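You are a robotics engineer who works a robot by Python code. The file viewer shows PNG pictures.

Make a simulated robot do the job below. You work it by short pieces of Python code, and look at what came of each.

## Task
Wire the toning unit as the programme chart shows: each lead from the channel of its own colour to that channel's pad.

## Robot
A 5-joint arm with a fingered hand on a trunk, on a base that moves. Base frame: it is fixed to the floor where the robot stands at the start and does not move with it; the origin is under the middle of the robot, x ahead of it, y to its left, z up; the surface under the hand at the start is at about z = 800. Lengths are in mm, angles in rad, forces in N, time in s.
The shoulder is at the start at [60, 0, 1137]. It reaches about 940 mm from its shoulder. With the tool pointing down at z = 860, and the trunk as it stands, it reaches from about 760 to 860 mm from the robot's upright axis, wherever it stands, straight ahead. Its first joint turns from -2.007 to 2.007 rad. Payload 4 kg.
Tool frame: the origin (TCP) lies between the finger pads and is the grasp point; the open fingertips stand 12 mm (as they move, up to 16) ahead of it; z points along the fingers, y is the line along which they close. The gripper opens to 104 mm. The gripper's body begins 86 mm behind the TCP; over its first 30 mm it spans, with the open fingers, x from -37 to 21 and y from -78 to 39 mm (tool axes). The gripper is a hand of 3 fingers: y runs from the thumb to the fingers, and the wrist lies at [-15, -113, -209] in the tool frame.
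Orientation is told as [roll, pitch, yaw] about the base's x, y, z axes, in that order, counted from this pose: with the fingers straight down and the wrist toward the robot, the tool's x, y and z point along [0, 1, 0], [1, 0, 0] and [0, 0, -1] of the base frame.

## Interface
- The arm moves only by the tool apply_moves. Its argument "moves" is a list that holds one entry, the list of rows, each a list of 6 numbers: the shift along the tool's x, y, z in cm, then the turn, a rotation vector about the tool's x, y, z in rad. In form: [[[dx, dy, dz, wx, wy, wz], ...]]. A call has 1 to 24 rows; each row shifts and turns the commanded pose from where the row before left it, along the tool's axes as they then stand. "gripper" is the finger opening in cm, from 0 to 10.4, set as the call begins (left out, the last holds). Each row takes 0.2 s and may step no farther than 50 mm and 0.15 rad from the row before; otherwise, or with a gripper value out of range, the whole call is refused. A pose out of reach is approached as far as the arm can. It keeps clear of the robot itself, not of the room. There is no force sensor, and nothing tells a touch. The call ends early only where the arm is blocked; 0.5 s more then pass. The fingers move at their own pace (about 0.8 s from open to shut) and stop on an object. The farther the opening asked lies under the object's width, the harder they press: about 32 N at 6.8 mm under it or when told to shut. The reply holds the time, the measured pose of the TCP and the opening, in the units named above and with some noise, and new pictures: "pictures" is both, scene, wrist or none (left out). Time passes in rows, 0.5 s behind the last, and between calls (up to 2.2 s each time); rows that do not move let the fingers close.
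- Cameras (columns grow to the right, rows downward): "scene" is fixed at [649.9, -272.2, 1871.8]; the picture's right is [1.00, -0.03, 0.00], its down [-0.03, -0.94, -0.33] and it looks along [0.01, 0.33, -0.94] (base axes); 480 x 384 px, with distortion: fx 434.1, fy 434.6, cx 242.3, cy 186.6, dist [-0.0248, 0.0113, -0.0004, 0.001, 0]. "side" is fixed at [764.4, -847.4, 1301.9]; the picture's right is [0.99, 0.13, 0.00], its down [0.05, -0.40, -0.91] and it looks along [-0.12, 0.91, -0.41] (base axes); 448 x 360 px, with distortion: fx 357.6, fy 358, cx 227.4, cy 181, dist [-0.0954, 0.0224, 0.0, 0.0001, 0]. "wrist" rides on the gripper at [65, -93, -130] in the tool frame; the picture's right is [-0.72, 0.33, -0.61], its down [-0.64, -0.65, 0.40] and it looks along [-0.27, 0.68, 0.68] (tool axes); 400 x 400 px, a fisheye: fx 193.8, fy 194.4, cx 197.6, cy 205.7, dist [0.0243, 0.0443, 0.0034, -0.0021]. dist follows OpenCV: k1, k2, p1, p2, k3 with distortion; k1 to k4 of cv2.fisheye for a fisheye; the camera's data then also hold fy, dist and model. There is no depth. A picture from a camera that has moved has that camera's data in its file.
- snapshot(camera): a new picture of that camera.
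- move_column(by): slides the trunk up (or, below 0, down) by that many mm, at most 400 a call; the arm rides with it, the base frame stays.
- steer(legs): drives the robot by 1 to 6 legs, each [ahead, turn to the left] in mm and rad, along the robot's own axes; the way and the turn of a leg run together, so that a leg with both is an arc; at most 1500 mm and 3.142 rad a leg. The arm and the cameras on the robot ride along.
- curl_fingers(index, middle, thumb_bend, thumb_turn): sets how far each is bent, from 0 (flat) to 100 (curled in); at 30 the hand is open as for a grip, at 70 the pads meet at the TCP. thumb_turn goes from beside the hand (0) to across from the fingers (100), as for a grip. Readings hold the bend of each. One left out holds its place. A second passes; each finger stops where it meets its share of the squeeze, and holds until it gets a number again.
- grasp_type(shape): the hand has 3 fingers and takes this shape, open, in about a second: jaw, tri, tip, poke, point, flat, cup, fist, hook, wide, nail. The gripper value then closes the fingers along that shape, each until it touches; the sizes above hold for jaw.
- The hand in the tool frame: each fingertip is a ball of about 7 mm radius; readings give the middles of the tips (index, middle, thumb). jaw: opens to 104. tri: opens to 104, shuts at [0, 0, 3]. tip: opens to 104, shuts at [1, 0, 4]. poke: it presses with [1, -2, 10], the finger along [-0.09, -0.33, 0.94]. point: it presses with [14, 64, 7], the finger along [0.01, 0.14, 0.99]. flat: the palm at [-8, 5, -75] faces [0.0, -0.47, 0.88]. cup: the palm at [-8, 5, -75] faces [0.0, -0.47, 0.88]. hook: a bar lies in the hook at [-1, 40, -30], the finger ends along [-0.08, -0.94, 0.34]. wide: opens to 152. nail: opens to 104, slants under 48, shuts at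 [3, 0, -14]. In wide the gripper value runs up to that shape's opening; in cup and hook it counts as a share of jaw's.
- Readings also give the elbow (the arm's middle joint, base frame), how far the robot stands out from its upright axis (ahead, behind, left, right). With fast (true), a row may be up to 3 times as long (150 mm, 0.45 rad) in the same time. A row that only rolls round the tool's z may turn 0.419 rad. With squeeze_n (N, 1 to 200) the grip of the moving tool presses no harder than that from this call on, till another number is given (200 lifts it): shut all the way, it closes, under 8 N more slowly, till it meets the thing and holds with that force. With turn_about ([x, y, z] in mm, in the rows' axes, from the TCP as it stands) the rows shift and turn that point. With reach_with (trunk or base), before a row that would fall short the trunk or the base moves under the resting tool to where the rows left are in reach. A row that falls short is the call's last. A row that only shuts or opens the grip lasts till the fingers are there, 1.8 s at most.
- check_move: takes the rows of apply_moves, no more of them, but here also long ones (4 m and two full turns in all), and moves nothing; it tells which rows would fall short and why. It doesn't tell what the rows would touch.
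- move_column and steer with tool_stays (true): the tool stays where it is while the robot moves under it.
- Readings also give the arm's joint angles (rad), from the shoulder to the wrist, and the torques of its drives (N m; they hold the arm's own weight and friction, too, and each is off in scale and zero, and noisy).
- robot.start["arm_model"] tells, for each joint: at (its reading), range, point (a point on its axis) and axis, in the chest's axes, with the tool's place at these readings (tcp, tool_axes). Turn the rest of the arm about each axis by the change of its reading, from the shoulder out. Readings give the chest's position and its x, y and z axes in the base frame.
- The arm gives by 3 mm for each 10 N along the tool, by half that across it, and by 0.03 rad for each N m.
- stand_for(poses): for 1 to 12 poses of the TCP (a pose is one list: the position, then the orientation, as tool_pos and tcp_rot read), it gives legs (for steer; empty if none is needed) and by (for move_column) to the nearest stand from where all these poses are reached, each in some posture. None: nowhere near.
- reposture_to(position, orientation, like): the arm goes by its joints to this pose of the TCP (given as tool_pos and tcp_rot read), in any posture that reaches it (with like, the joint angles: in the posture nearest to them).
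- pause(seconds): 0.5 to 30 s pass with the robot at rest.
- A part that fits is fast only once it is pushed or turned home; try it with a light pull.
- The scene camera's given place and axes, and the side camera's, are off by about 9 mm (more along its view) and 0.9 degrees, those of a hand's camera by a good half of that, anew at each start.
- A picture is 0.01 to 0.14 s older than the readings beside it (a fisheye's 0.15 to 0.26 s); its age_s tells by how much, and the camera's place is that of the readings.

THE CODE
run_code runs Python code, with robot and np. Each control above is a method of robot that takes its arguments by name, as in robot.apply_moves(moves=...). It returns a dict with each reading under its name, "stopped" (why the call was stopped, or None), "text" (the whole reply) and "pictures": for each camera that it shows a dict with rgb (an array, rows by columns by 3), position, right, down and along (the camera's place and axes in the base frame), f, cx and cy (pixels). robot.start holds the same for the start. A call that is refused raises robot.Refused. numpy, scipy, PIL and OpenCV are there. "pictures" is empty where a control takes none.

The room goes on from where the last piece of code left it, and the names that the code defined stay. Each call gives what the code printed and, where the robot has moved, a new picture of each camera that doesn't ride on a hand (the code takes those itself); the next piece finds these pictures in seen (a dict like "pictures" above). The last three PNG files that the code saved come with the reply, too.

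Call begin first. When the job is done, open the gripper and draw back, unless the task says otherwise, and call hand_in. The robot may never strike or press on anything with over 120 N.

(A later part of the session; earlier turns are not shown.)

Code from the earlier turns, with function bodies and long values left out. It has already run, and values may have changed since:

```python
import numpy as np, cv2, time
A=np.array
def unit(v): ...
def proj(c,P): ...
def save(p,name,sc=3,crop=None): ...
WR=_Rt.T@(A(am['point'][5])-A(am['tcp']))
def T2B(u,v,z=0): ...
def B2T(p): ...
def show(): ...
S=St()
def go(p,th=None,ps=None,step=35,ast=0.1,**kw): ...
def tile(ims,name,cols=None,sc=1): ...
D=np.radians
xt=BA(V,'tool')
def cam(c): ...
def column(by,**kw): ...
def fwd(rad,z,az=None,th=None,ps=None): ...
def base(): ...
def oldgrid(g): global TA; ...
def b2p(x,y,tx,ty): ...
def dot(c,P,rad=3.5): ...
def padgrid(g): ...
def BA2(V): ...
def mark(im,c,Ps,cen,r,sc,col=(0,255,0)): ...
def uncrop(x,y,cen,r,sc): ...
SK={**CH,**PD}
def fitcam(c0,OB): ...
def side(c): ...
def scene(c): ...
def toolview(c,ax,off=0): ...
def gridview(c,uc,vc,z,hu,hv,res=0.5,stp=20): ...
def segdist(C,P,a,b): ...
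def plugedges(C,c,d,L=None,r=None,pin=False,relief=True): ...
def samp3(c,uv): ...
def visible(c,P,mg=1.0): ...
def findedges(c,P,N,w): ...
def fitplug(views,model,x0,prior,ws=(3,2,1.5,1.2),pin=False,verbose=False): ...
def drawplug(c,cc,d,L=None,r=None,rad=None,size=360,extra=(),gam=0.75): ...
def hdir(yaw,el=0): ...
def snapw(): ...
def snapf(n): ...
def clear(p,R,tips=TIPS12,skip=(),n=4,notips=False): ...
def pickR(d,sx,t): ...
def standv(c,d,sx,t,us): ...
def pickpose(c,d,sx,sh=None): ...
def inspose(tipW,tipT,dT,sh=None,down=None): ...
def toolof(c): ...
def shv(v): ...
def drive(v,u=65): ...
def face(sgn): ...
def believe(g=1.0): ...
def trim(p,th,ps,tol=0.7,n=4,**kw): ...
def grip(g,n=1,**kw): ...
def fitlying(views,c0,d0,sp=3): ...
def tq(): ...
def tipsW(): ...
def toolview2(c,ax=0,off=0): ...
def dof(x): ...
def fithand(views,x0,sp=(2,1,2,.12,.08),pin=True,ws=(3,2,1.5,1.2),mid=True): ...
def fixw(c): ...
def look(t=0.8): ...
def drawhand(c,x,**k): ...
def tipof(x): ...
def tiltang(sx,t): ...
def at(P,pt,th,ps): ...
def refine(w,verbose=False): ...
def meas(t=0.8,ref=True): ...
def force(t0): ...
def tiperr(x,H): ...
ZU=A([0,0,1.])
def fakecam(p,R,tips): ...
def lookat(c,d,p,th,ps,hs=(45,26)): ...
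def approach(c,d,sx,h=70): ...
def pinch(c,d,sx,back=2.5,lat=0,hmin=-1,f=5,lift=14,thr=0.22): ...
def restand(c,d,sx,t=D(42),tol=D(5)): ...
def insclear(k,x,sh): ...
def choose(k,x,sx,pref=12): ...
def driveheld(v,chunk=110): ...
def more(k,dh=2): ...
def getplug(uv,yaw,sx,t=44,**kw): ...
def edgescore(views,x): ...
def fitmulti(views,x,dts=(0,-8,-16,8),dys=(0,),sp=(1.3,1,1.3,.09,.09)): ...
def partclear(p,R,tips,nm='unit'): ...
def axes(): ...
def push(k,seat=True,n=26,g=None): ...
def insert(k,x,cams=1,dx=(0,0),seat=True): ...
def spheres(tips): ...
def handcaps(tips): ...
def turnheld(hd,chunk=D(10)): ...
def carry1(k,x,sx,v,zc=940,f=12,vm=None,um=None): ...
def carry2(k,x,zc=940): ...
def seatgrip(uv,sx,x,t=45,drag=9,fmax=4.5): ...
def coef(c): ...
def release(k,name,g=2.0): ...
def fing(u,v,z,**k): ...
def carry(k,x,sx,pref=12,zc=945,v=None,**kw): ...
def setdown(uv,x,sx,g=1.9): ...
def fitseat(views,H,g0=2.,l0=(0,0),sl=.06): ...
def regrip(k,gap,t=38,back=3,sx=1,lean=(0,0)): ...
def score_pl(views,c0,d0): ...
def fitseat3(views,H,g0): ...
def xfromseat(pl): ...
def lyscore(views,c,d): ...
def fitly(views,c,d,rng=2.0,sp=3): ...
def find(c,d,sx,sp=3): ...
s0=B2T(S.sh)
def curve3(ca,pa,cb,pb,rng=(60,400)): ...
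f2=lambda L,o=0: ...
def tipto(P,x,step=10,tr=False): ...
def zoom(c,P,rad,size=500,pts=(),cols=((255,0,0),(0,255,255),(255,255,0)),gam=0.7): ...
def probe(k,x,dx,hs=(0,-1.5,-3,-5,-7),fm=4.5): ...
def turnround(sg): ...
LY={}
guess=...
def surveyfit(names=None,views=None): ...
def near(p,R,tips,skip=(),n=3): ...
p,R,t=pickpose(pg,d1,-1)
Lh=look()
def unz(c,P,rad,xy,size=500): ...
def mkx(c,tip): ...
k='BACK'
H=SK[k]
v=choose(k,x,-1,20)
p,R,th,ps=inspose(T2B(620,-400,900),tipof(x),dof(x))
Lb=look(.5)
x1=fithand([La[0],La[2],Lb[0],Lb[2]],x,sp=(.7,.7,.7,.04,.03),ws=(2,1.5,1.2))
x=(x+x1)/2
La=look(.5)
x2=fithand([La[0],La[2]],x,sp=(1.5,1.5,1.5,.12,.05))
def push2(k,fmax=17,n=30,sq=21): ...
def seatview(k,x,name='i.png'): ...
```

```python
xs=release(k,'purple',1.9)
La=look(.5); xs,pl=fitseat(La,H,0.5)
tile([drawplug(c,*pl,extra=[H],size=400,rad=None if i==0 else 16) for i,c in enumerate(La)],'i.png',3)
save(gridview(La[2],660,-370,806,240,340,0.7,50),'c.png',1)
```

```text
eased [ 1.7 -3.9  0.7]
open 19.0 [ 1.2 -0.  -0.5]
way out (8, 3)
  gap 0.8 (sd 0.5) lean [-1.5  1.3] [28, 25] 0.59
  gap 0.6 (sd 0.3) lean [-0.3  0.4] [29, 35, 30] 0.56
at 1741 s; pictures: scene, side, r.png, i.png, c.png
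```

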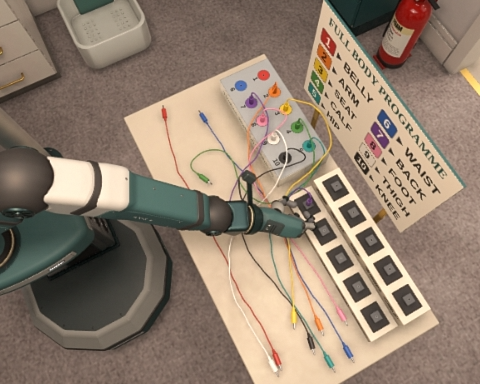

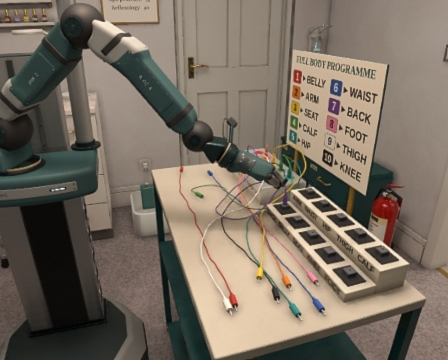

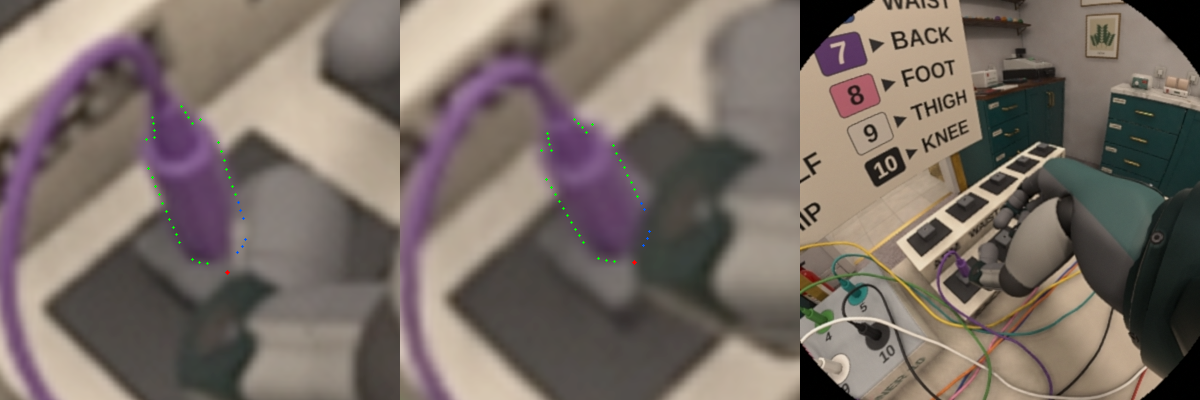

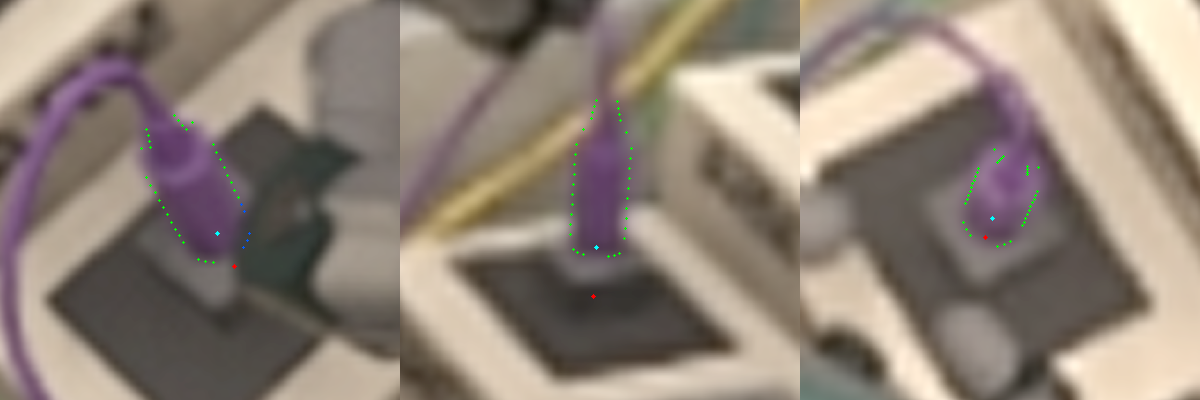

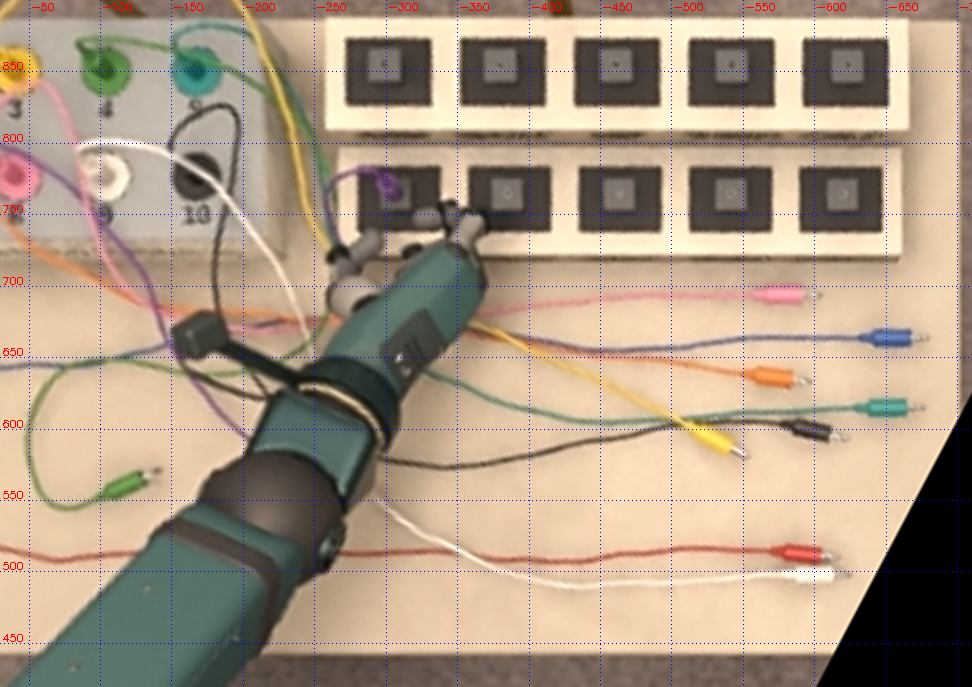

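```python
go(T2B(640,-300,980),step=25)
c1,d1=getplug((548,110),73,1,t=45)
show(); print(base())
xt=A([5.5,-1.8,-12.3,D(42),D(-3)]); s0=B2T(S.sh); t=B2T(SK[1])
for a in (-10,-5,0,5,10,15,19):
    v=t[1]-np.tan(D(a))*(t[0]-s0[0]); print(a,round(v),insclear(1,xt,T2B(s0[0],v,s0[2])))
```

```text
Traceback (most recent call last):
  File "code140", line 2, in <module>
    c1,d1=getplug((548,110),73,1,t=45)
          ~~~~~~~^^^^^^^^^^^^^^^^^^^^^
  File "code54", line 8, in getplug
    c,d=find(c,d,sx)
        ~~~~^^^^^^^^
  File "code106", line 19, in find
    p,R,t,th,ps=approach(c,d,sx); ws=lookat(c,d,p,th,ps); S.ws=ws; c1,d1=fitly(ws,c,d,sp=sp)
                ~~~~~~~~^^^^^^^^
RuntimeError: unreachable [569.049  84.158 979.8  ] (array([-1.958,  0.264,  2.225, -0.321,  1.032]), np.float64(374.1202237847099))
at 1746 s; pictures: scene, side
```

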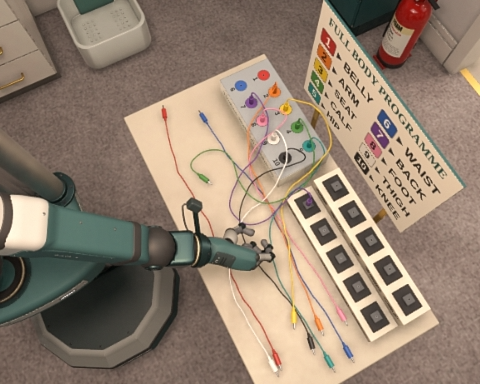

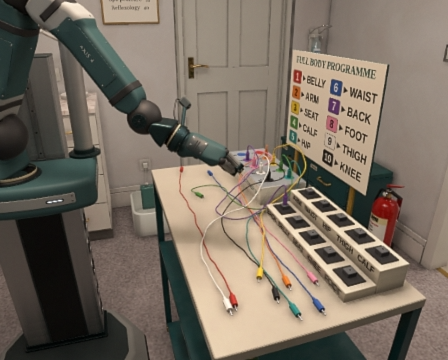

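```python
print(base()); turnround(1); fwd(480,1030,D(10))
c1,d1=getplug((548,110),73,1,t=45)
show(); print(base())
xt=A([5.5,-1.8,-12.3,D(42),D(-3)]); s0=B2T(S.sh); t=B2T(SK[1])
for a in (-10,-5,0,5,10,15,19,24):
    v=t[1]-np.tan(D(a))*(t[0]-s0[0]); print(a,round(v),insclear(1,xt,T2B(s0[0],v,s0[2])))
```

```text
[  64.368 -104.691   -1.568]
lying [548.4 107.5 805.2] 73.5 [0.18 0.15 0.25 0.01] [33, 36] 0.75 score 3775
t 1777.7 T [538.2  74.3 818.1] th,ps [55.6 59. ] w 18.8 q [ 1.168  0.674  2.297 -0.799  1.033] chz 1056.5 stop None
[  64.493 -223.238    1.562]
-10 189 ((38.6, 'plug2', 3), np.float64(601.8105197170822), np.True_)
-5 121 ((35.5, 'plug2', 4), np.float64(592.9388868757112), np.True_)
0 54 ((32.3, 'plug2', 4), np.float64(590.019342271122), np.True_)
5 -13 ((29.1, 'plug2', 4), np.float64(592.9388868757113), np.True_)
10 -81 ((26.0, 'plug2', 4), np.float64(601.8105197170821), np.True_)
15 -151 ((22.9, 'plug2', 4), np.float64(616.9840126369321), np.True_)
19 -210 ((20.5, 'plug2', 4), np.float64(634.0667860722152), np.True_)
24 -287 ((17.7, 'plug2', 4), np.float64(662.370304974176), np.True_)
at 1778 s; pictures: scene, side, f.png
```

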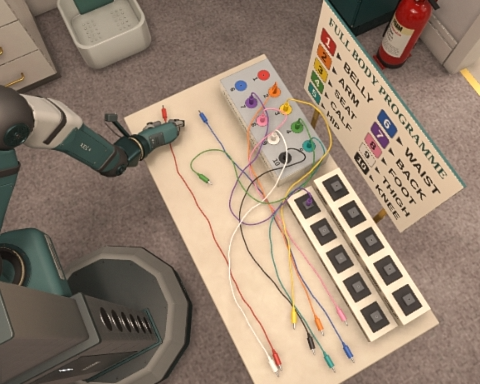

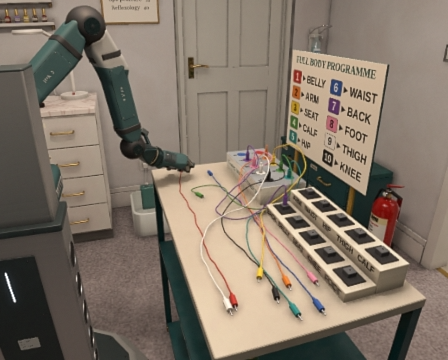

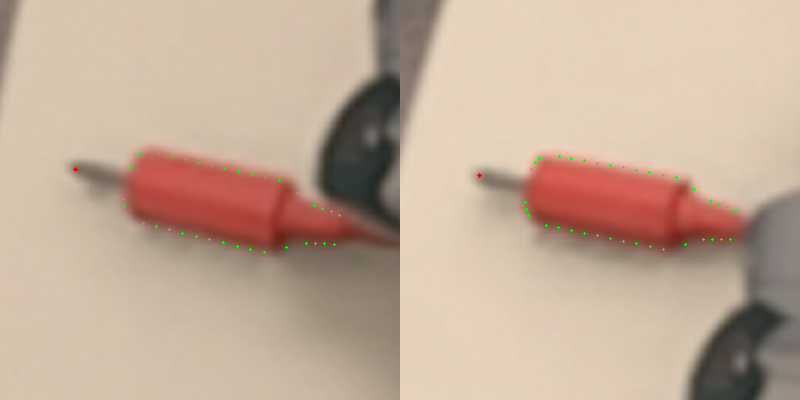

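```python
x=pinch(c1,d1,1,back=3,lat=0,hmin=-2)
```

```text
tilt 43.0 clear [(118.6, 'unit', 2), (174.9, 'plug7', 2)]
touch 1.0 [-0.2  0.1  1.6] [808.3 808.4] [-0.5  1.3  4.3]
shut 9.4 [[3.9, 10.4, -14.9], [-8.8, -2.6, -51.9], [2.2, -13.5, -16.4]] [808.9 808.8]
lifted 8.7 [[3.1, 11.4, -13.1], [-9.4, -3.2, -54.3], [2.5, -12.5, -15.0]]
hand c [  4.   -0.2 -10.6] tilt,yaw [41.6  5.8] tip [23.3  2.4  6.6] along -3.2 off 1.8 sd [0.24 0.46 0.65] [3.6 2.5] [25] 0.56 score 1244
at 1788 s; pictures: scene, side, p.png
```

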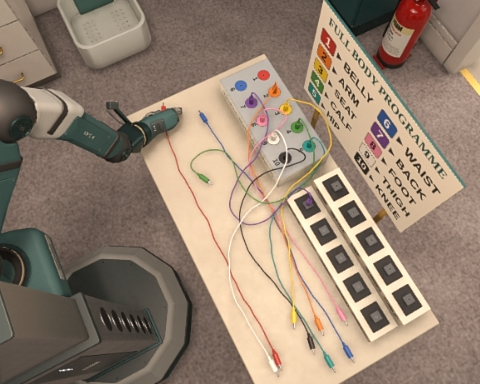

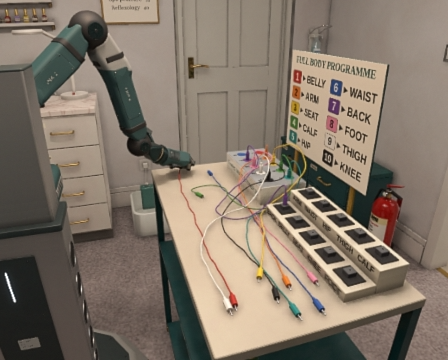

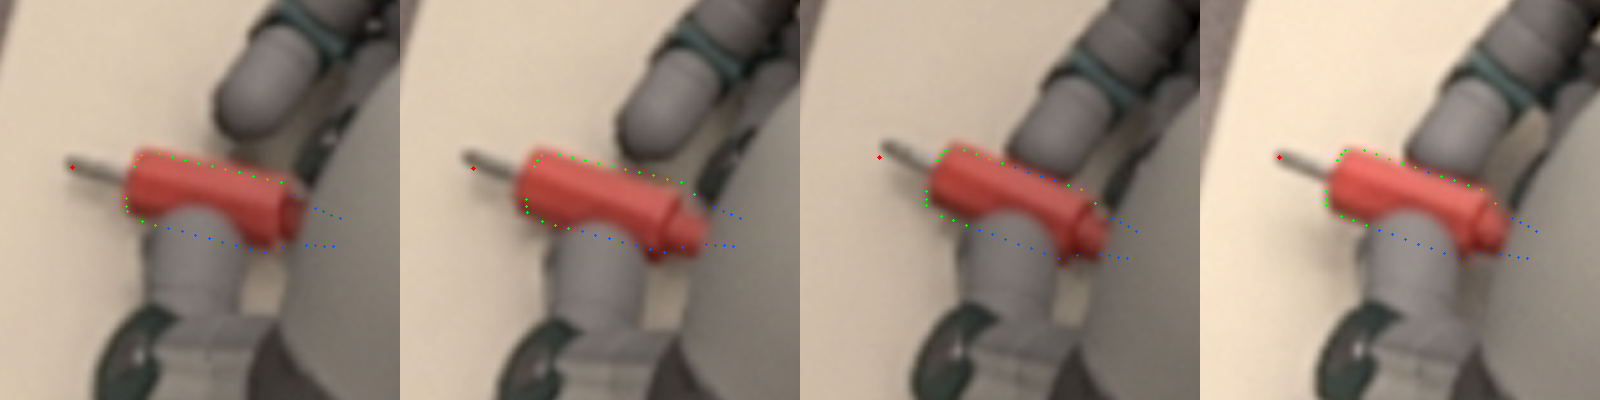

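```python
k=1;H=SK[k]; grip(0,1,squeeze_n=12)
c=B2T(S.cp); go(T2B(c[0],c[1]-10,870),step=15)
p,R,th,ps=inspose(H+12*ZU,tipof(x),dof(x))
go(T2B(570,110,960),th,ps,step=15,ast=0.07); go(T2B(720,90,965),th,ps,step=15)
q=p.copy(); q[2]=955; go(q,th,ps,step=15)
La=look(); believe(0.8); x=fitmulti(La,x,dts=(0,-8,8),dys=(0,-6))
print(tipto(H+12*ZU,x,10,True))
Lb=look(0.5); x=fithand(Lb,x,sp=(.7,.7,.7,.05,.07),ws=(2,1.5,1.2)); print('width',S.r['width'],insclear(k,x,S.sh)[0])
tile([drawhand(c_,x,extra=[H],size=400,rad=None if i%3==0 else 22) for i,c_ in enumerate(Lb+La)],'h.png',3)
save(gridview(Lb[2],660,-270,806,240,440,0.8,50),'c.png',1)
```

```text
hand c [  4.7  -0.7 -11. ] tilt,yaw [42.9  8.6] tip [23.5  3.2  6.5] along -3.1 off 1.3 sd [0.14 0.26 0.33] [1.4 1.1] [24, 19, 13] 0.57 score 3264
[-0.129 -0.149 -0.694]
hand c [  4.6  -0.8 -10.9] tilt,yaw [42.4  7.4] tip [23.7  2.6  6.5] along -3.0 off 1.4 sd [0.15 0.25 0.34] [1.5 1.2] [23, 18, 12] 0.58
width 7.8 (20.9, 'plug2', 4)
at 1809 s; pictures: scene, side, h.png, c.png
```

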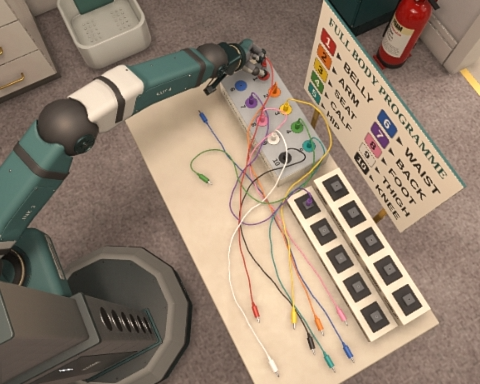

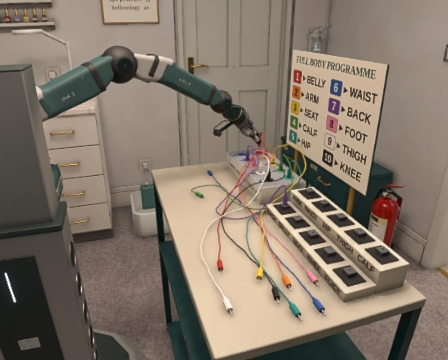

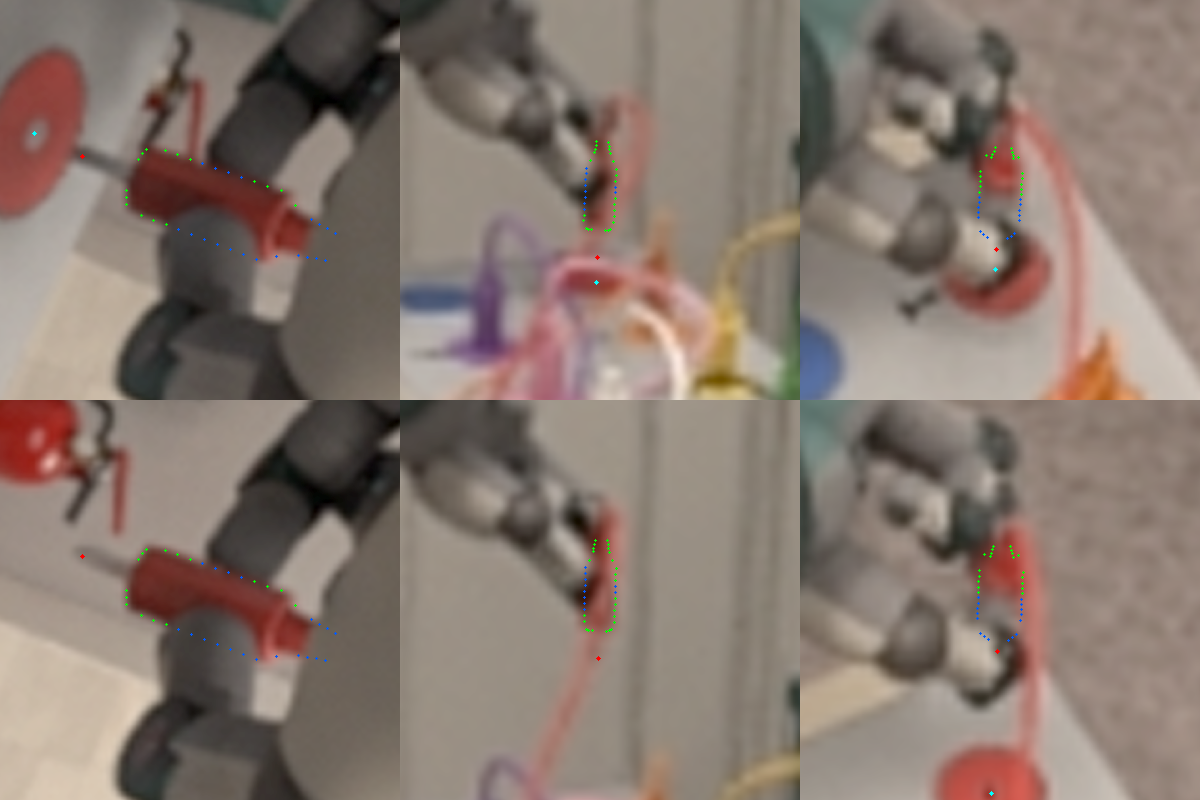

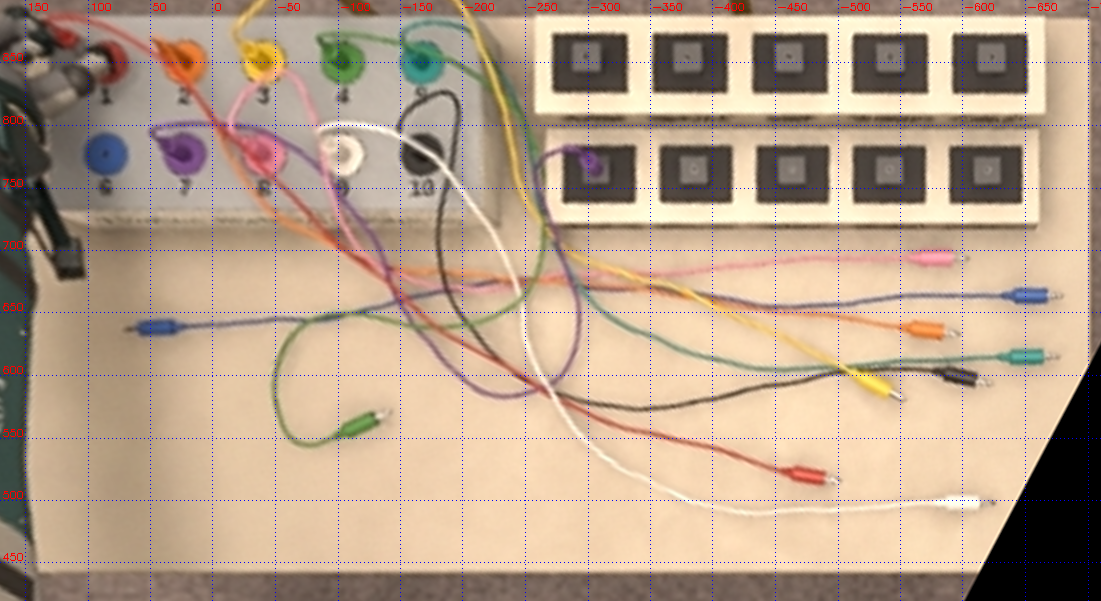

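```python
grip(0,1,squeeze_n=16); print(tipto(H+5*ZU,x,4,True)); Lb=look(.5)
x=fithand(Lb,x,sp=(.7,.7,.7,.04,.06),ws=(2,1.5,1.2))
def goin(k,x,dx=(0,0),fm=4.2):
    H=SK[k]; ok=probe(k,x,dx,fm=fm)
    if ok:
        x2=fithand([S.w],x,sp=(1.5,1.5,1.5,.1,.06)); 
        if np.linalg.norm(x2[:3]-x[:3])>2.5 or abs(x2[3]-x[3])>D(9) or S.r['width']<4.8: print('SHIFTED'); ok=False
    if not ok:
        tile([drawhand(w,x,extra=[H],size=400) for w in S.W_],'i.png',3); return False
    ok=push2(k); seatview(k,x); return ok
ok=goin(k,x); print(ok)
```

```text
[ 0.042 -0.135 -0.067]
hand c [  4.8  -0.8 -11.4] tilt,yaw [41.9  7.5] tip [24.   2.6  5.8] along -3.8 off 0.7 sd [0.13 0.24 0.31] [1.3 1.1] [25, 19, 16] 0.67
hover [ 0.3 -0.2  3.1]
0 [ 0.6  0.6 -0.1] 8.1 [-0.3 -0.2  0.2]
-1.5 [ 1.7 -0.6 -1. ] 8.1 [-0.1 -0.1  0.2]
-3 [ 0.4 -0.6 -1.7] 8.1 [0.6 0.5 1.3]
-5 [ 1.1  0.8 -3.3] 7.5 [1.3 1.4 2.5]
-7 [ 0.5  0.2 -3.9] 7.5 [1.9 1.7 3.8]
hand c [  3.9  -0.6 -11.8] tilt,yaw [43.4  7.4] tip [22.7  2.7  5.9] along -2.9 off 2.0 sd [0.27 0.51 0.72] [3.3 2.2] [24] 0.46
[ 0.2  1.4 -7.1] 7.4 [0.1 0.1 5. ]
[ 1.8 -0.3 -6.7] 7.5 [0.2 1.4 9. ]
[ 0.3  0.8 -8.8] 7.7 [0.2 0.8 9.1]
[ 1.   0.5 -9.2] 7.9 [-2.3 -1.  11.6]
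[ 0.5  0.2 -8.8] 7.9 [-1.4 -0.3 12.6]
[ 0.9  0.3 -9.9] 8.3 [-1.6 -0.1 13.6]
[  0.7  -0.  -14.3] 8.3 [-1.5  0.3 10.4]
[  0.5   0.1 -14.4] 8.3 [-0.  -0.5 11.7]
[  0.2   0.2 -14.4] 8.4 [-1.2 -0.3 13.1]
[  0.5   0.1 -13.9] 8.4 [-1.7 -0.6 15. ]
[  1.1   1.3 -15.3] 8.3 [-3.5 -2.9 17.7]
HOME
  gap 0.2 (sd 0.2) lean [1.6 4.2] [13, 18] 0.78
True
at 1837 s; pictures: scene, side, i.png
```

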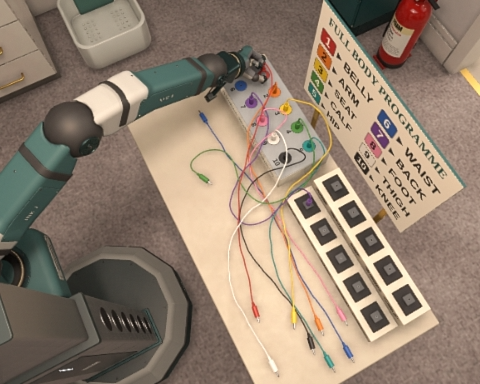

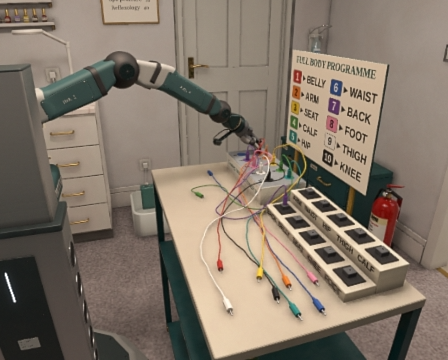

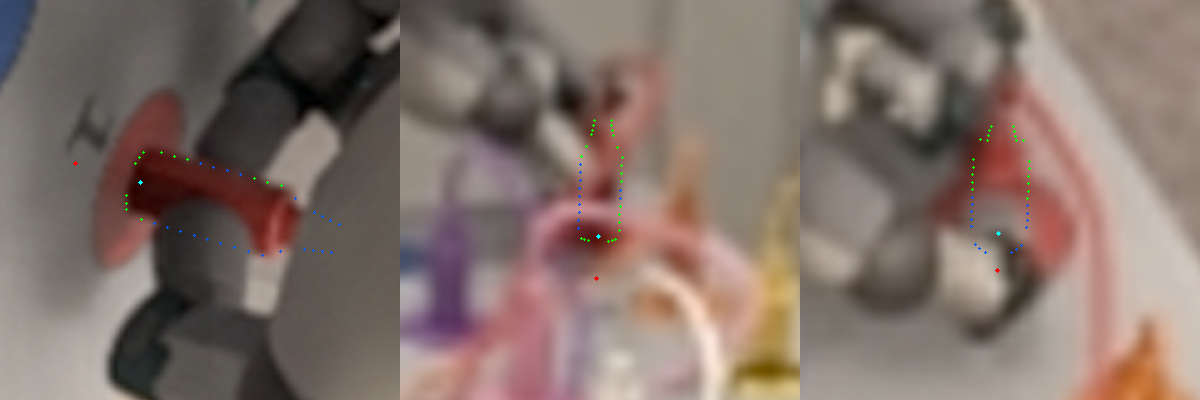

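```python
xs=release(1,'red',1.9)
go(T2B(700,40,990),step=25)
turnround(-1); fwd(480,1030,D(-10))
sd=snapf('side'); sc=snapf('scene')
del guess['purple']; del guess['green']; guess['red']=(520,-473,-101)
surveyfit(views=[sd,sc])
c1,d1=getplug(guess['red'][:2],guess['red'][2],-1,t=40)
show(); print(base())
pg=c1-3*d1; pg[2]=807; p,R,t=pickpose(pg,d1,-1); print(np.degrees(t),near(p,R,A(S.r['fingertips']),skip=('red',)))
```

```text
eased [-1.4 -0.4  4. ]
open 19.8 [0.3 2.8 0.7]
way out (8, 3)
  gap 0.0 (sd 0.3) lean [-0.5 -2.4] [20, 36] 0.83
pink lying [ 692.7 -578.8  806.1] -89.6 [0.17 0.31 0.24 0.02] [32, 35] 0.67 score 3281
blue lying [ 663.4 -654.3  805.3] -90.7 [0.15 0.22 0.23 0.01] [36, 36] 0.48 score 3691
orange lying [ 635.8 -571.2  805.6] -97.4 [0.16 0.24 0.24 0.01] [36, 36] 0.63 score 3689
teal lying [ 614.4 -651.   805.3] -89.8 [0.14 0.21 0.22 0.01] [36, 36] 0.57 score 3844
black lying [ 598.6 -598.   805.6] -102.7 [0.14 0.23 0.25 0.01] [34, 36] 0.52 score 3774
yellow lying [ 592.4 -529.6  805.7] -119.1 [0.16 0.23 0.25 0.01] [36, 35] 0.52 score 3710
red lying [ 519.2 -476.7  805.7] -100.7 [0.14 0.27 0.26 0.01] [36, 36] 0.64 score 3732
white lying [ 497.9 -599.3  805.7] -91.0 [0.14 0.24 0.25 0.01] [35, 34] 0.76 score 3447
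lying [ 519.4 -477.9  805.8] -100.5 [0.19 0.44 0.24 0.01] [36, 36] 0.59 score 3432
t 1880.2 T [ 519.5 -487.   822.2] th,ps [ 52.  -53.4] w 19.2 q [-0.688  0.965  1.4   -0.133 -0.932] chz 1058.5 stop None
[ 64.125 156.695  -1.571]
39.264477745815675 [(44.0, 'yellow', 2), (94.5, 'white', 3), (95.0, 'orange', 2)]
at 1880 s; pictures: scene, side, r.png, f.png
```

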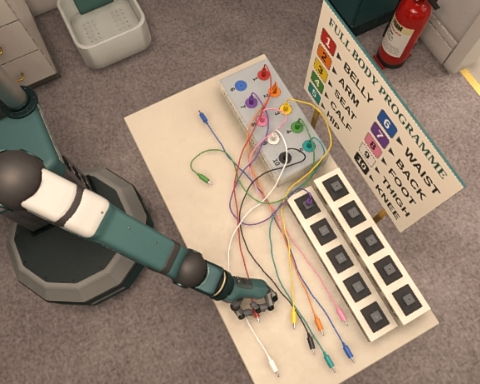

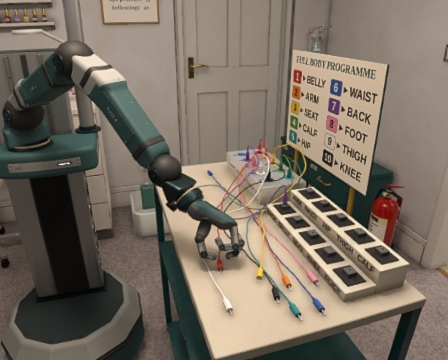

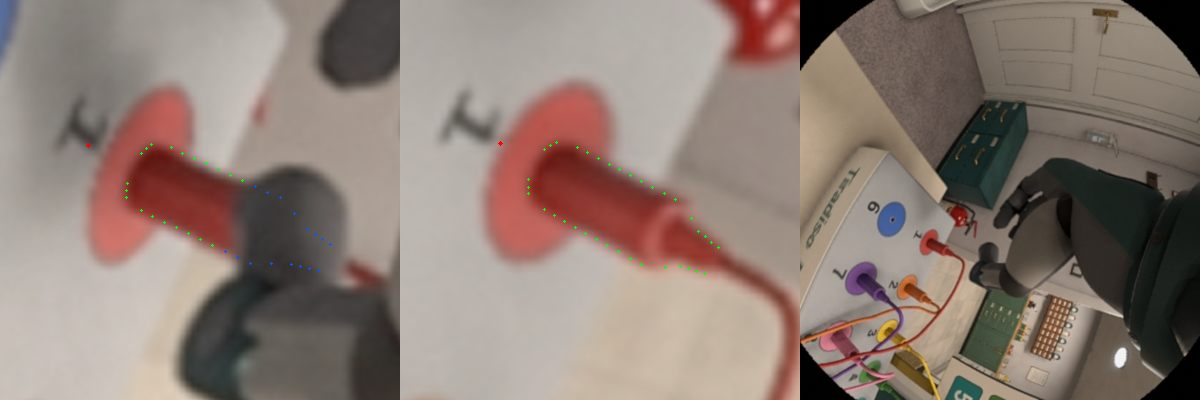

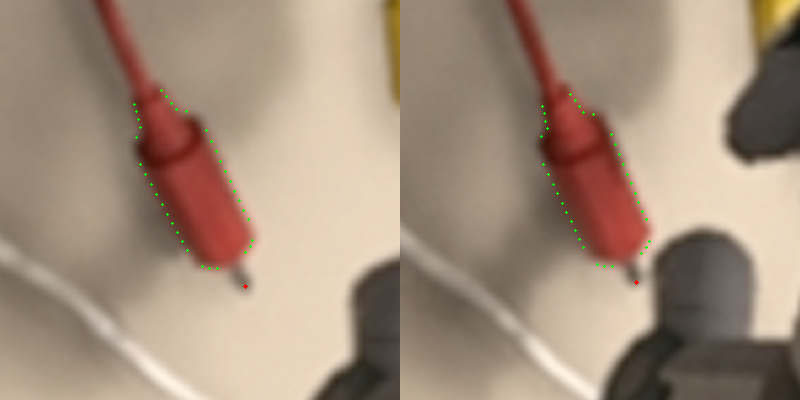

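```python
def pinfit(views,x,rng=4.5,verbose=True):
    d=dof(x); e1=unit(np.cross(d,[0,1,0])); e2=np.cross(d,e1); g=np.arange(-rng,rng+.01,0.25); a,b=np.meshgrid(g,g,indexing='ij')
    T=tipof(x)+a[...,None]*e1+b[...,None]*e2; piv=x[:3]-3*d; ss=np.arange(17+1.5,28.1,1.0)/29
    P=piv+(T[:,:,None]-piv)*ss[:,None]; tot=0; maps=[]
    for c in views:
        W=c['tp']+P@c['tR'].T; n=unit(np.cross(c['tR']@d,W[0,0,0]-c['position'])); ch=[]
        for o in (0,-4.2,4.2): ch.append(samp3(c,proj(c,(W+o*n).reshape(-1,3))).reshape(W.shape))
        bg=np.median(np.concatenate([ch[1].reshape(-1,3),ch[2].reshape(-1,3)]),0); f=lambda I:I[...,2]-bg[2]/bg[0]*I[...,0]
        r=(f(ch[0])-0.5*f(ch[1])-0.5*f(ch[2])-0.25*np.abs(f(ch[1])-f(ch[2]))).mean(2); maps.append(r); tot=tot+r/max(r.max(),3)
    i=np.unravel_index(tot.argmax(),tot.shape); tip=piv+29*unit(T[i]-piv)
    if verbose: print('pin tip',tip.round(1),'shift',a[i],b[i],'strength',[(round(float(m[i]),1),round(float(m.max()),1)) for m in maps])
    return mkx(piv,tip)
pinfit(Lh[1:],A([1.9,-1.5,-10.8,D(137.8),D(-0.2)]))
def level(x,dv=25,z=870,du=0):
    grip(0,1,squeeze_n=12); c=B2T(S.cp); go(T2B(c[0]+du,c[1]+dv,z),step=15); L=look(); believe(.8); S.Lh=L
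    x=fithand(L[:1],x,sp=(1,.7,1,.08,.03)); x1=pinfit(L[1:],x); print(S.r['width'],np.degrees(x1[3:]).round(1))
    Pc=S.mp+S.mR@(x1[:3]+10*dof(x1)); S.Pc=Pc
    tile([drawhand(L[0],x1,size=400)]+[zoom(c_,Pc,14,400,[S.mp+S.mR@tipof(x1),S.mp+S.mR@tipof(x)]) for c_ in L[1:]],'h.png',3); return x,x1
x=pinch(c1,d1,-1,back=3,lat=0,hmin=-2); del LY['red'],guess['red']
x,x1=level(x)
```

```text
pin tip [-17.1  -6.    6.4] shift 0.0 4.5 strength [(0.0, 3.5), (-1.2, -0.8)]
tilt 39.3 clear [(137.4, 'tier1', 2), (164.9, 'SEAT', 2)]
touch -1.0 [0.2 1.5 1. ] [807.4 809. ] [-1.1 -1.7  5.1]
shut 9.4 [[4.0, 9.7, -14.4], [-8.7, -4.0, -52.9], [2.3, -12.9, -15.5]] [808.  809.8]
lifted 7.9 [[2.7, 10.0, -13.0], [-9.3, -3.0, -53.9], [2.6, -12.1, -14.2]]
hand c [  0.9  -1.4 -10.3] tilt,yaw [141.5  -1.3] tip [-19.4  -2.    5.9] along -3.4 off 1.6 sd [0.61 0.54 0.65] [2.5 3.9] [20] 0.59 score 910
hand c [  0.8  -1.7 -10. ] tilt,yaw [143.1  -0.8] tip [-20.   -2.1   5.6] along -3.3 off 1.8 sd [0.52 0.42 0.55] [1.3 1.6] [21] 0.62
pin tip [-20.8  -6.5   3.8] shift 2.0 4.5 strength [(18.3, 27.5), (0.9, 0.9)]
6.5 [147.   -9.6]
at 1896 s; pictures: scene, side, p.png, h.png
```

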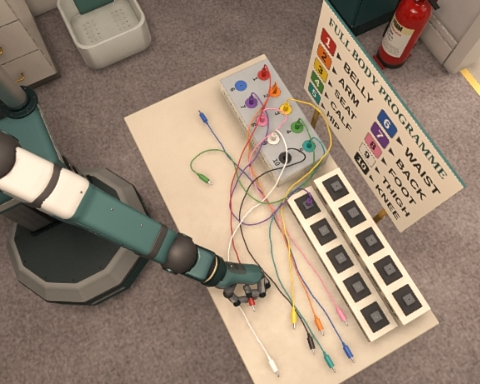

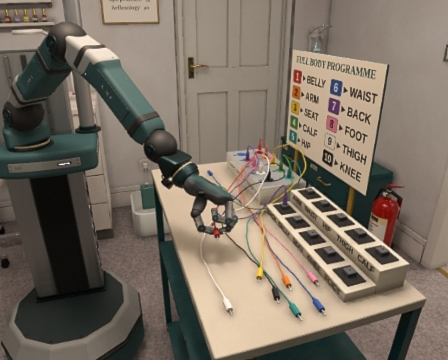

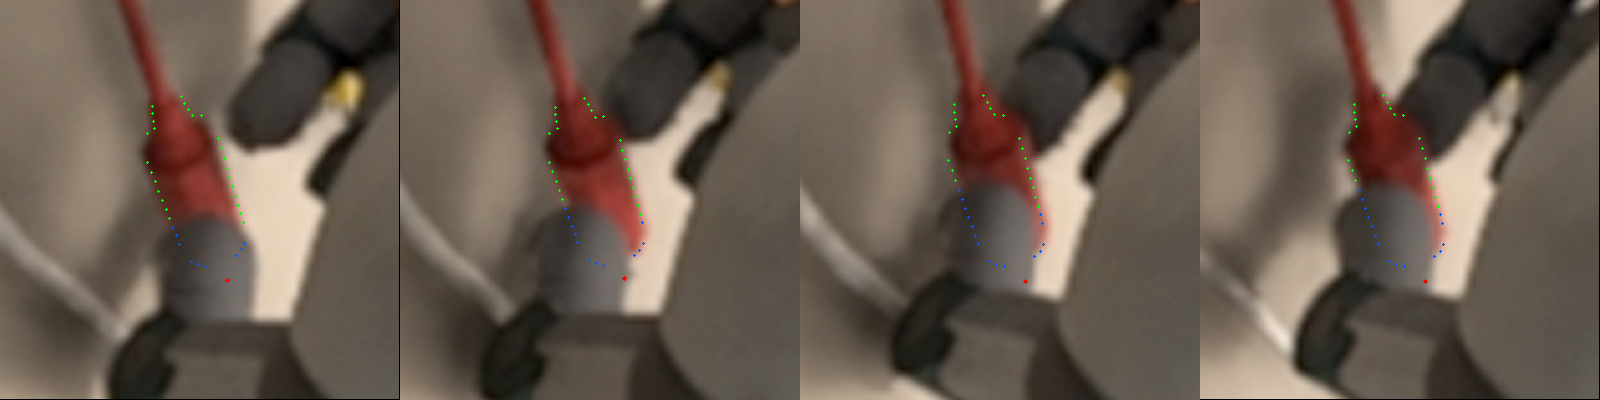

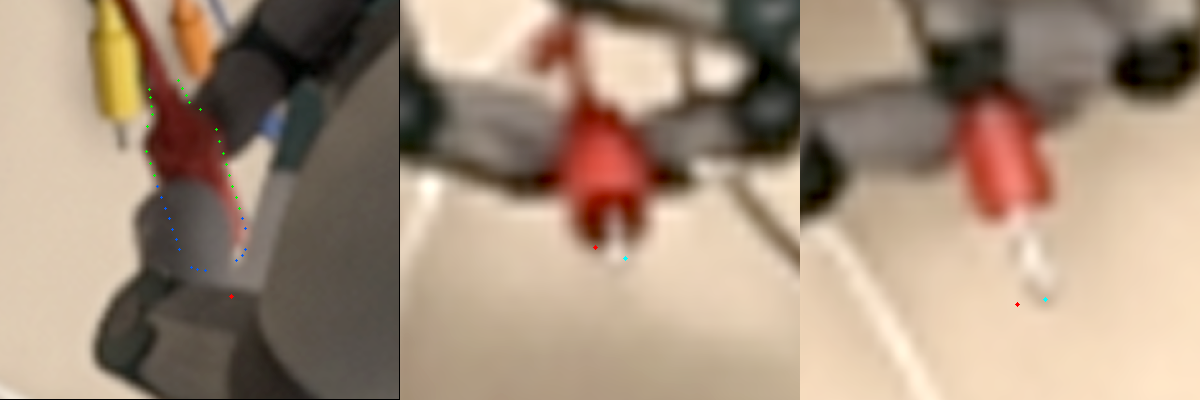

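```python
def level(x,dv=25,z=870,du=0):
    grip(0,1,squeeze_n=12); c=B2T(S.cp); go(T2B(c[0]+du,c[1]+dv,z),step=15); L=look(); believe(.8); S.Lh=L
    x=fithand(L[:1],x,sp=(1,.7,1,.08,.03)); print(S.r['width'])
    Pc=S.mp+S.mR@(x[:3]+10*dof(x)); S.Pc=Pc
    tile([drawhand(L[0],x,size=400)]+[zoom(c_,Pc,14,400,[S.mp+S.mR@tipof(x)]) for c_ in L[1:]],'h.png',3); return x
def carryR(k,x,v=None,pref=20,zt=None,um=620,vm=None,sx=-1,via=()):
    H=SK[k]; t=B2T(H); v=choose(k,x,sx,pref) if v is None else v; zt=zt or max(905,t[2]+55)
    c=B2T(S.cp); s0=B2T(S.sh); vm=c[1] if vm is None else vm
    p,R,th,ps=inspose(T2B(min(c[0],um),vm,zt),tipof(x),dof(x)); go(p,th,ps,step=15,ast=0.07)
    if via or abs(v-s0[1])>12: driveheld(v)
    tipto(T2B(max(um,min(c[0],680)),(vm+t[1])/2,zt),x,20); tipto(T2B(690,t[1],zt),x,18)
    for P in via: tipto(P,x,12)
    print(tipto(H+40*ZU,x,12)); La=look(); believe(.8)
    print(tipto(H+12*ZU,x,8,True)); S.vb=True; Lb=look(.5); S.vb=False
    x1=fithand([La[0],La[2],Lb[0],Lb[2]],x,sp=(.7,.7,.7,.04,.025),ws=(2,1.5,1.2)); print(S.r['width'],tiperr(x,H),tiperr(x1,H),insclear(k,x1,S.sh)[0])
    tile([drawhand(c_,x1,extra=[H],size=400,rad=None if i%3==0 else 22) for i,c_ in enumerate(Lb)]+[Lb[0]['rgb']],'h.png',4); return x1
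x[1]-=0.3; xa=x.copy(); k='BELLY'; H=SK[k]
x=carryR(k,x)
save(gridview(snapf('scene'),660,-370,806,240,340,0.7,50),'c.png',1)
```

```text
stand v -125 az 21 (18.5, 'SEAT', 8) 548
[(51.4, 'plugBACK', 4), (52.1, 'tier2', 1)]
[ 0.285 -0.304  0.223]
refine ['HIP'] [-0.47 -0.34 -0.25] 1.0
hand c [  1.3  -1.4 -10. ] tilt,yaw [146.5   1.9] tip [-20.4  -0.6   4.3] along -4.8 off 2.3 sd [0.3  0.22 0.32] [0.7 0.7] [22, 19, 22, 16] 0.79
6.4 [ 0.5 -0.3 12.1] [-0.1 -2.4 12.6] (16.9, 'tier1', 8)
at 1920 s; pictures: scene, side, h.png, c.png
```

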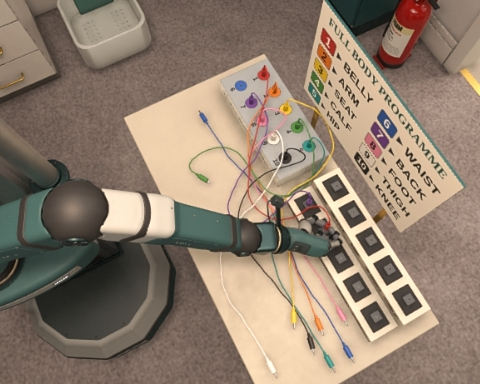

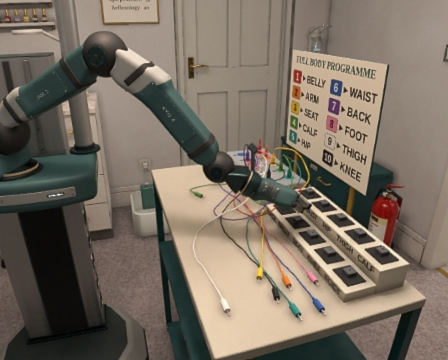

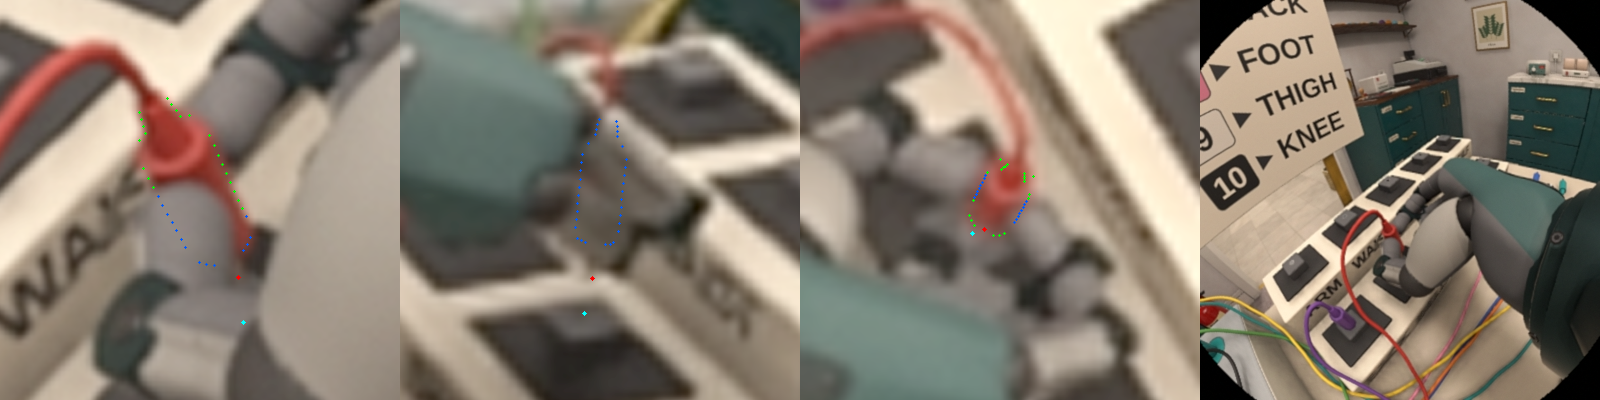

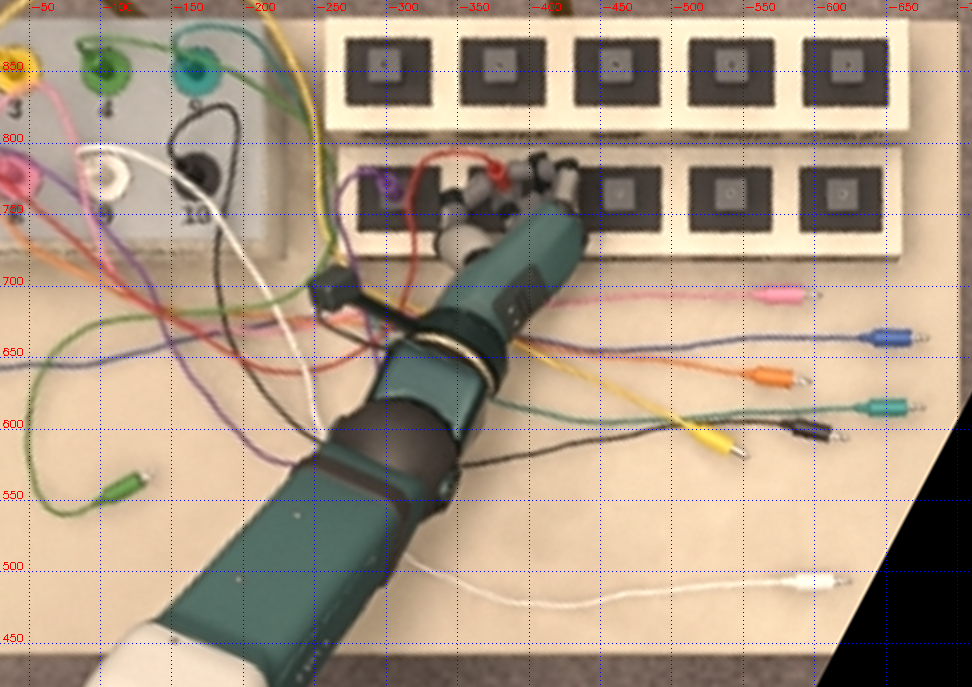

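```python
grip(0,1,squeeze_n=16); meas(.5)
x0=x.copy(); x0[1]=xa[1]; x0[4]=xa[4]
x=fithand([S.w],x0,sp=(.7,.3,.7,.04,.012),ws=(2,1.5,1.2)); print(tipto(H+6*ZU,x,4,True))
x=fithand([S.w],x,sp=(.7,.3,.7,.04,.012),ws=(2,1.5,1.2))
ok=goin(k,x); print(ok)
```

```text
hand c [  1.1  -1.9 -10.6] tilt,yaw [148.6  -0.7] tip [-21.1  -2.2   2.9] along -4.2 off 1.8 sd [0.39 0.25 0.36] [0.9 0.7] [21] 0.6
[-0.621  0.409  0.563]
hand c [  1.1  -1.8 -10.9] tilt,yaw [149.4  -0.6] tip [-21.3  -2.1   2.3] along -4.1 off 1.6 sd [0.46 0.25 0.38] [0.9 0.7] [20] 0.58
hover [-0.4 -0.7  2.8]
0 [ 0.1 -0.4 -1.4] 7.0 [-0.7  0.4  0.2]
-1.5 [-0.8 -0.  -2.6] 7.0 [-0.6  0.3  1.6]
-3 [-0.7 -0.1 -3.5] 5.9 [-1.4 -0.8  3.3]
-5 [-0.3 -0.4 -4.1] 5.8 [-1.2 -1.   4.3]
-7 [ 0.2 -0.2 -6.4] 5.9 [-0.6 -0.9  3.5]
hand c [  2.1  -2.  -11.2] tilt,yaw [150.8  -0.8] tip [-20.6  -2.4   1.5] along -2.8 off 1.6 sd [0.56 0.55 0.66] [2.5 2.9] [21] 0.61
[-0.8 -0.4 -7.9] 5.9 [-0.8 -1.   8. ]
[ 0.1  0.2 -8.3] 5.9 [-2.2 -1.8  9.3]
[ 0.  -0.4 -9. ] 5.9 [-2.2 -1.8  9.6]
[-0.1 -0.1 -9.6] 6.0 [-2.3 -1.5 11.3]
[ -0.8  -0.6 -12.5] 6.1 [-1.1 -1.6  8.4]
[ -0.4  -0.  -13.7] 6.4 [-2.7 -2.   9.4]
[ -0.4  -0.1 -13.8] 6.4 [-3.3 -0.6 10.8]
[ -0.4  -0.3 -14.1] 6.9 [-4.9 -2.2 14.5]
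[ -0.4  -0.2 -14.3] 6.6 [-4.9 -2.5 15.7]
[ -0.3   0.1 -14.8] 6.6 [-4.7 -2.3 18.3]
HOME
  gap 1.8 (sd 0.7) lean [0.2 0.4] [23, 11] 0.63
True
at 1950 s; pictures: scene, side, i.png
```

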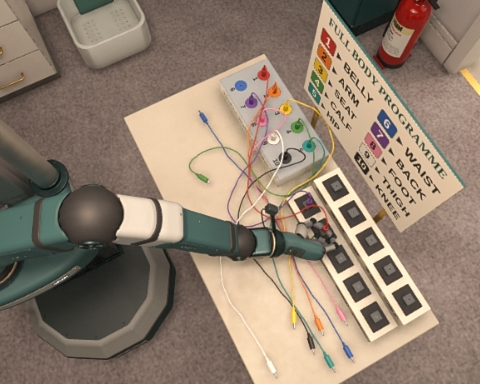

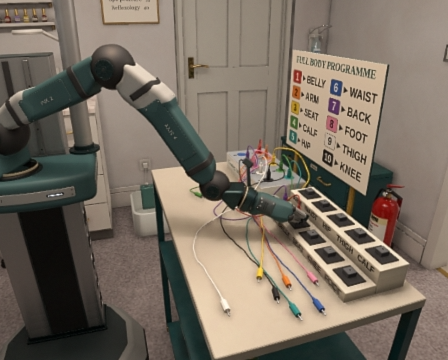

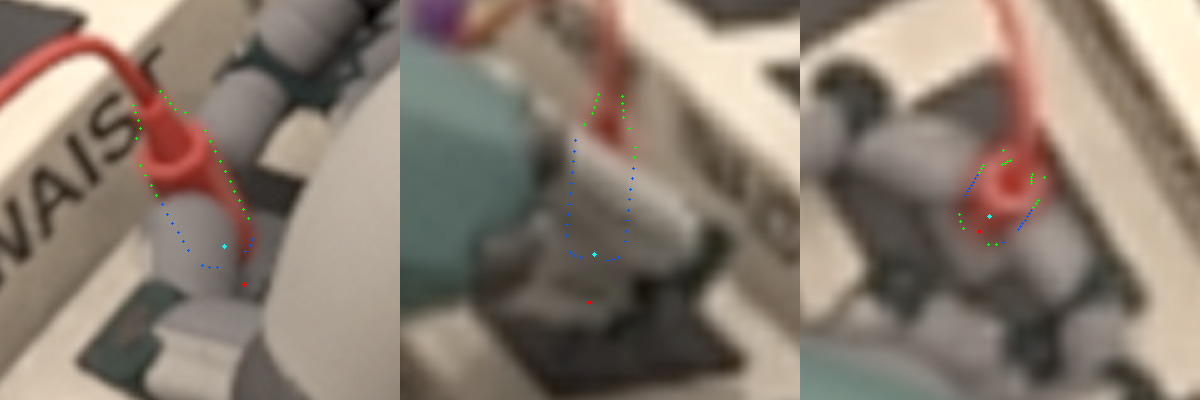

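```python
def rel(k,name):
    H=SK[k]; release(k,name,1.9)
    La=look(.5); xs,pl=fitseat(La,H,0.5)
    tile([drawplug(c,*pl,extra=[H],size=400,rad=None if i==0 else 16) for i,c in enumerate(La)]+[zoom(La[1],H+12*ZU,16,400)],'r.png',4)
    t=B2T(S.cp); go(T2B(min(t[0],660),t[1],985),step=25)
rel(k,'red')
fwd(480,1030,D(25),D(35),0); sc=snapf('scene'); sd=snapf('side')
save(gridview(sc,660,-420,806,240,300,0.6,50),'c.png',1)
```

```text
eased [-0.4 -2.9  3.2]
open 19.5 [ 1.4  0.1 -0.7]
way out (8, 3)
  gap -0.7 (sd 1.0) lean [2.2 0.9] [21, 6] 0.49
  gap 0.2 (sd 0.4) lean [0.4 1.2] [6, 35, 32] 0.58
Traceback (most recent call last):
  File "code149", line 7, in <module>
    fwd(480,1030,D(25),D(35),0); sc=snapf('scene'); sd=snapf('side')
    ~~~^^^^^^^^^^^^^^^^^^^^^^^^
RuntimeError: unreachable [ 499.203   74.311 1030.   ] (array([-1.978,  0.04 ,  2.073,  0.418,  0.   ]), np.float64(417.78179311478084))
at 1960 s; pictures: scene, side, r.png
```

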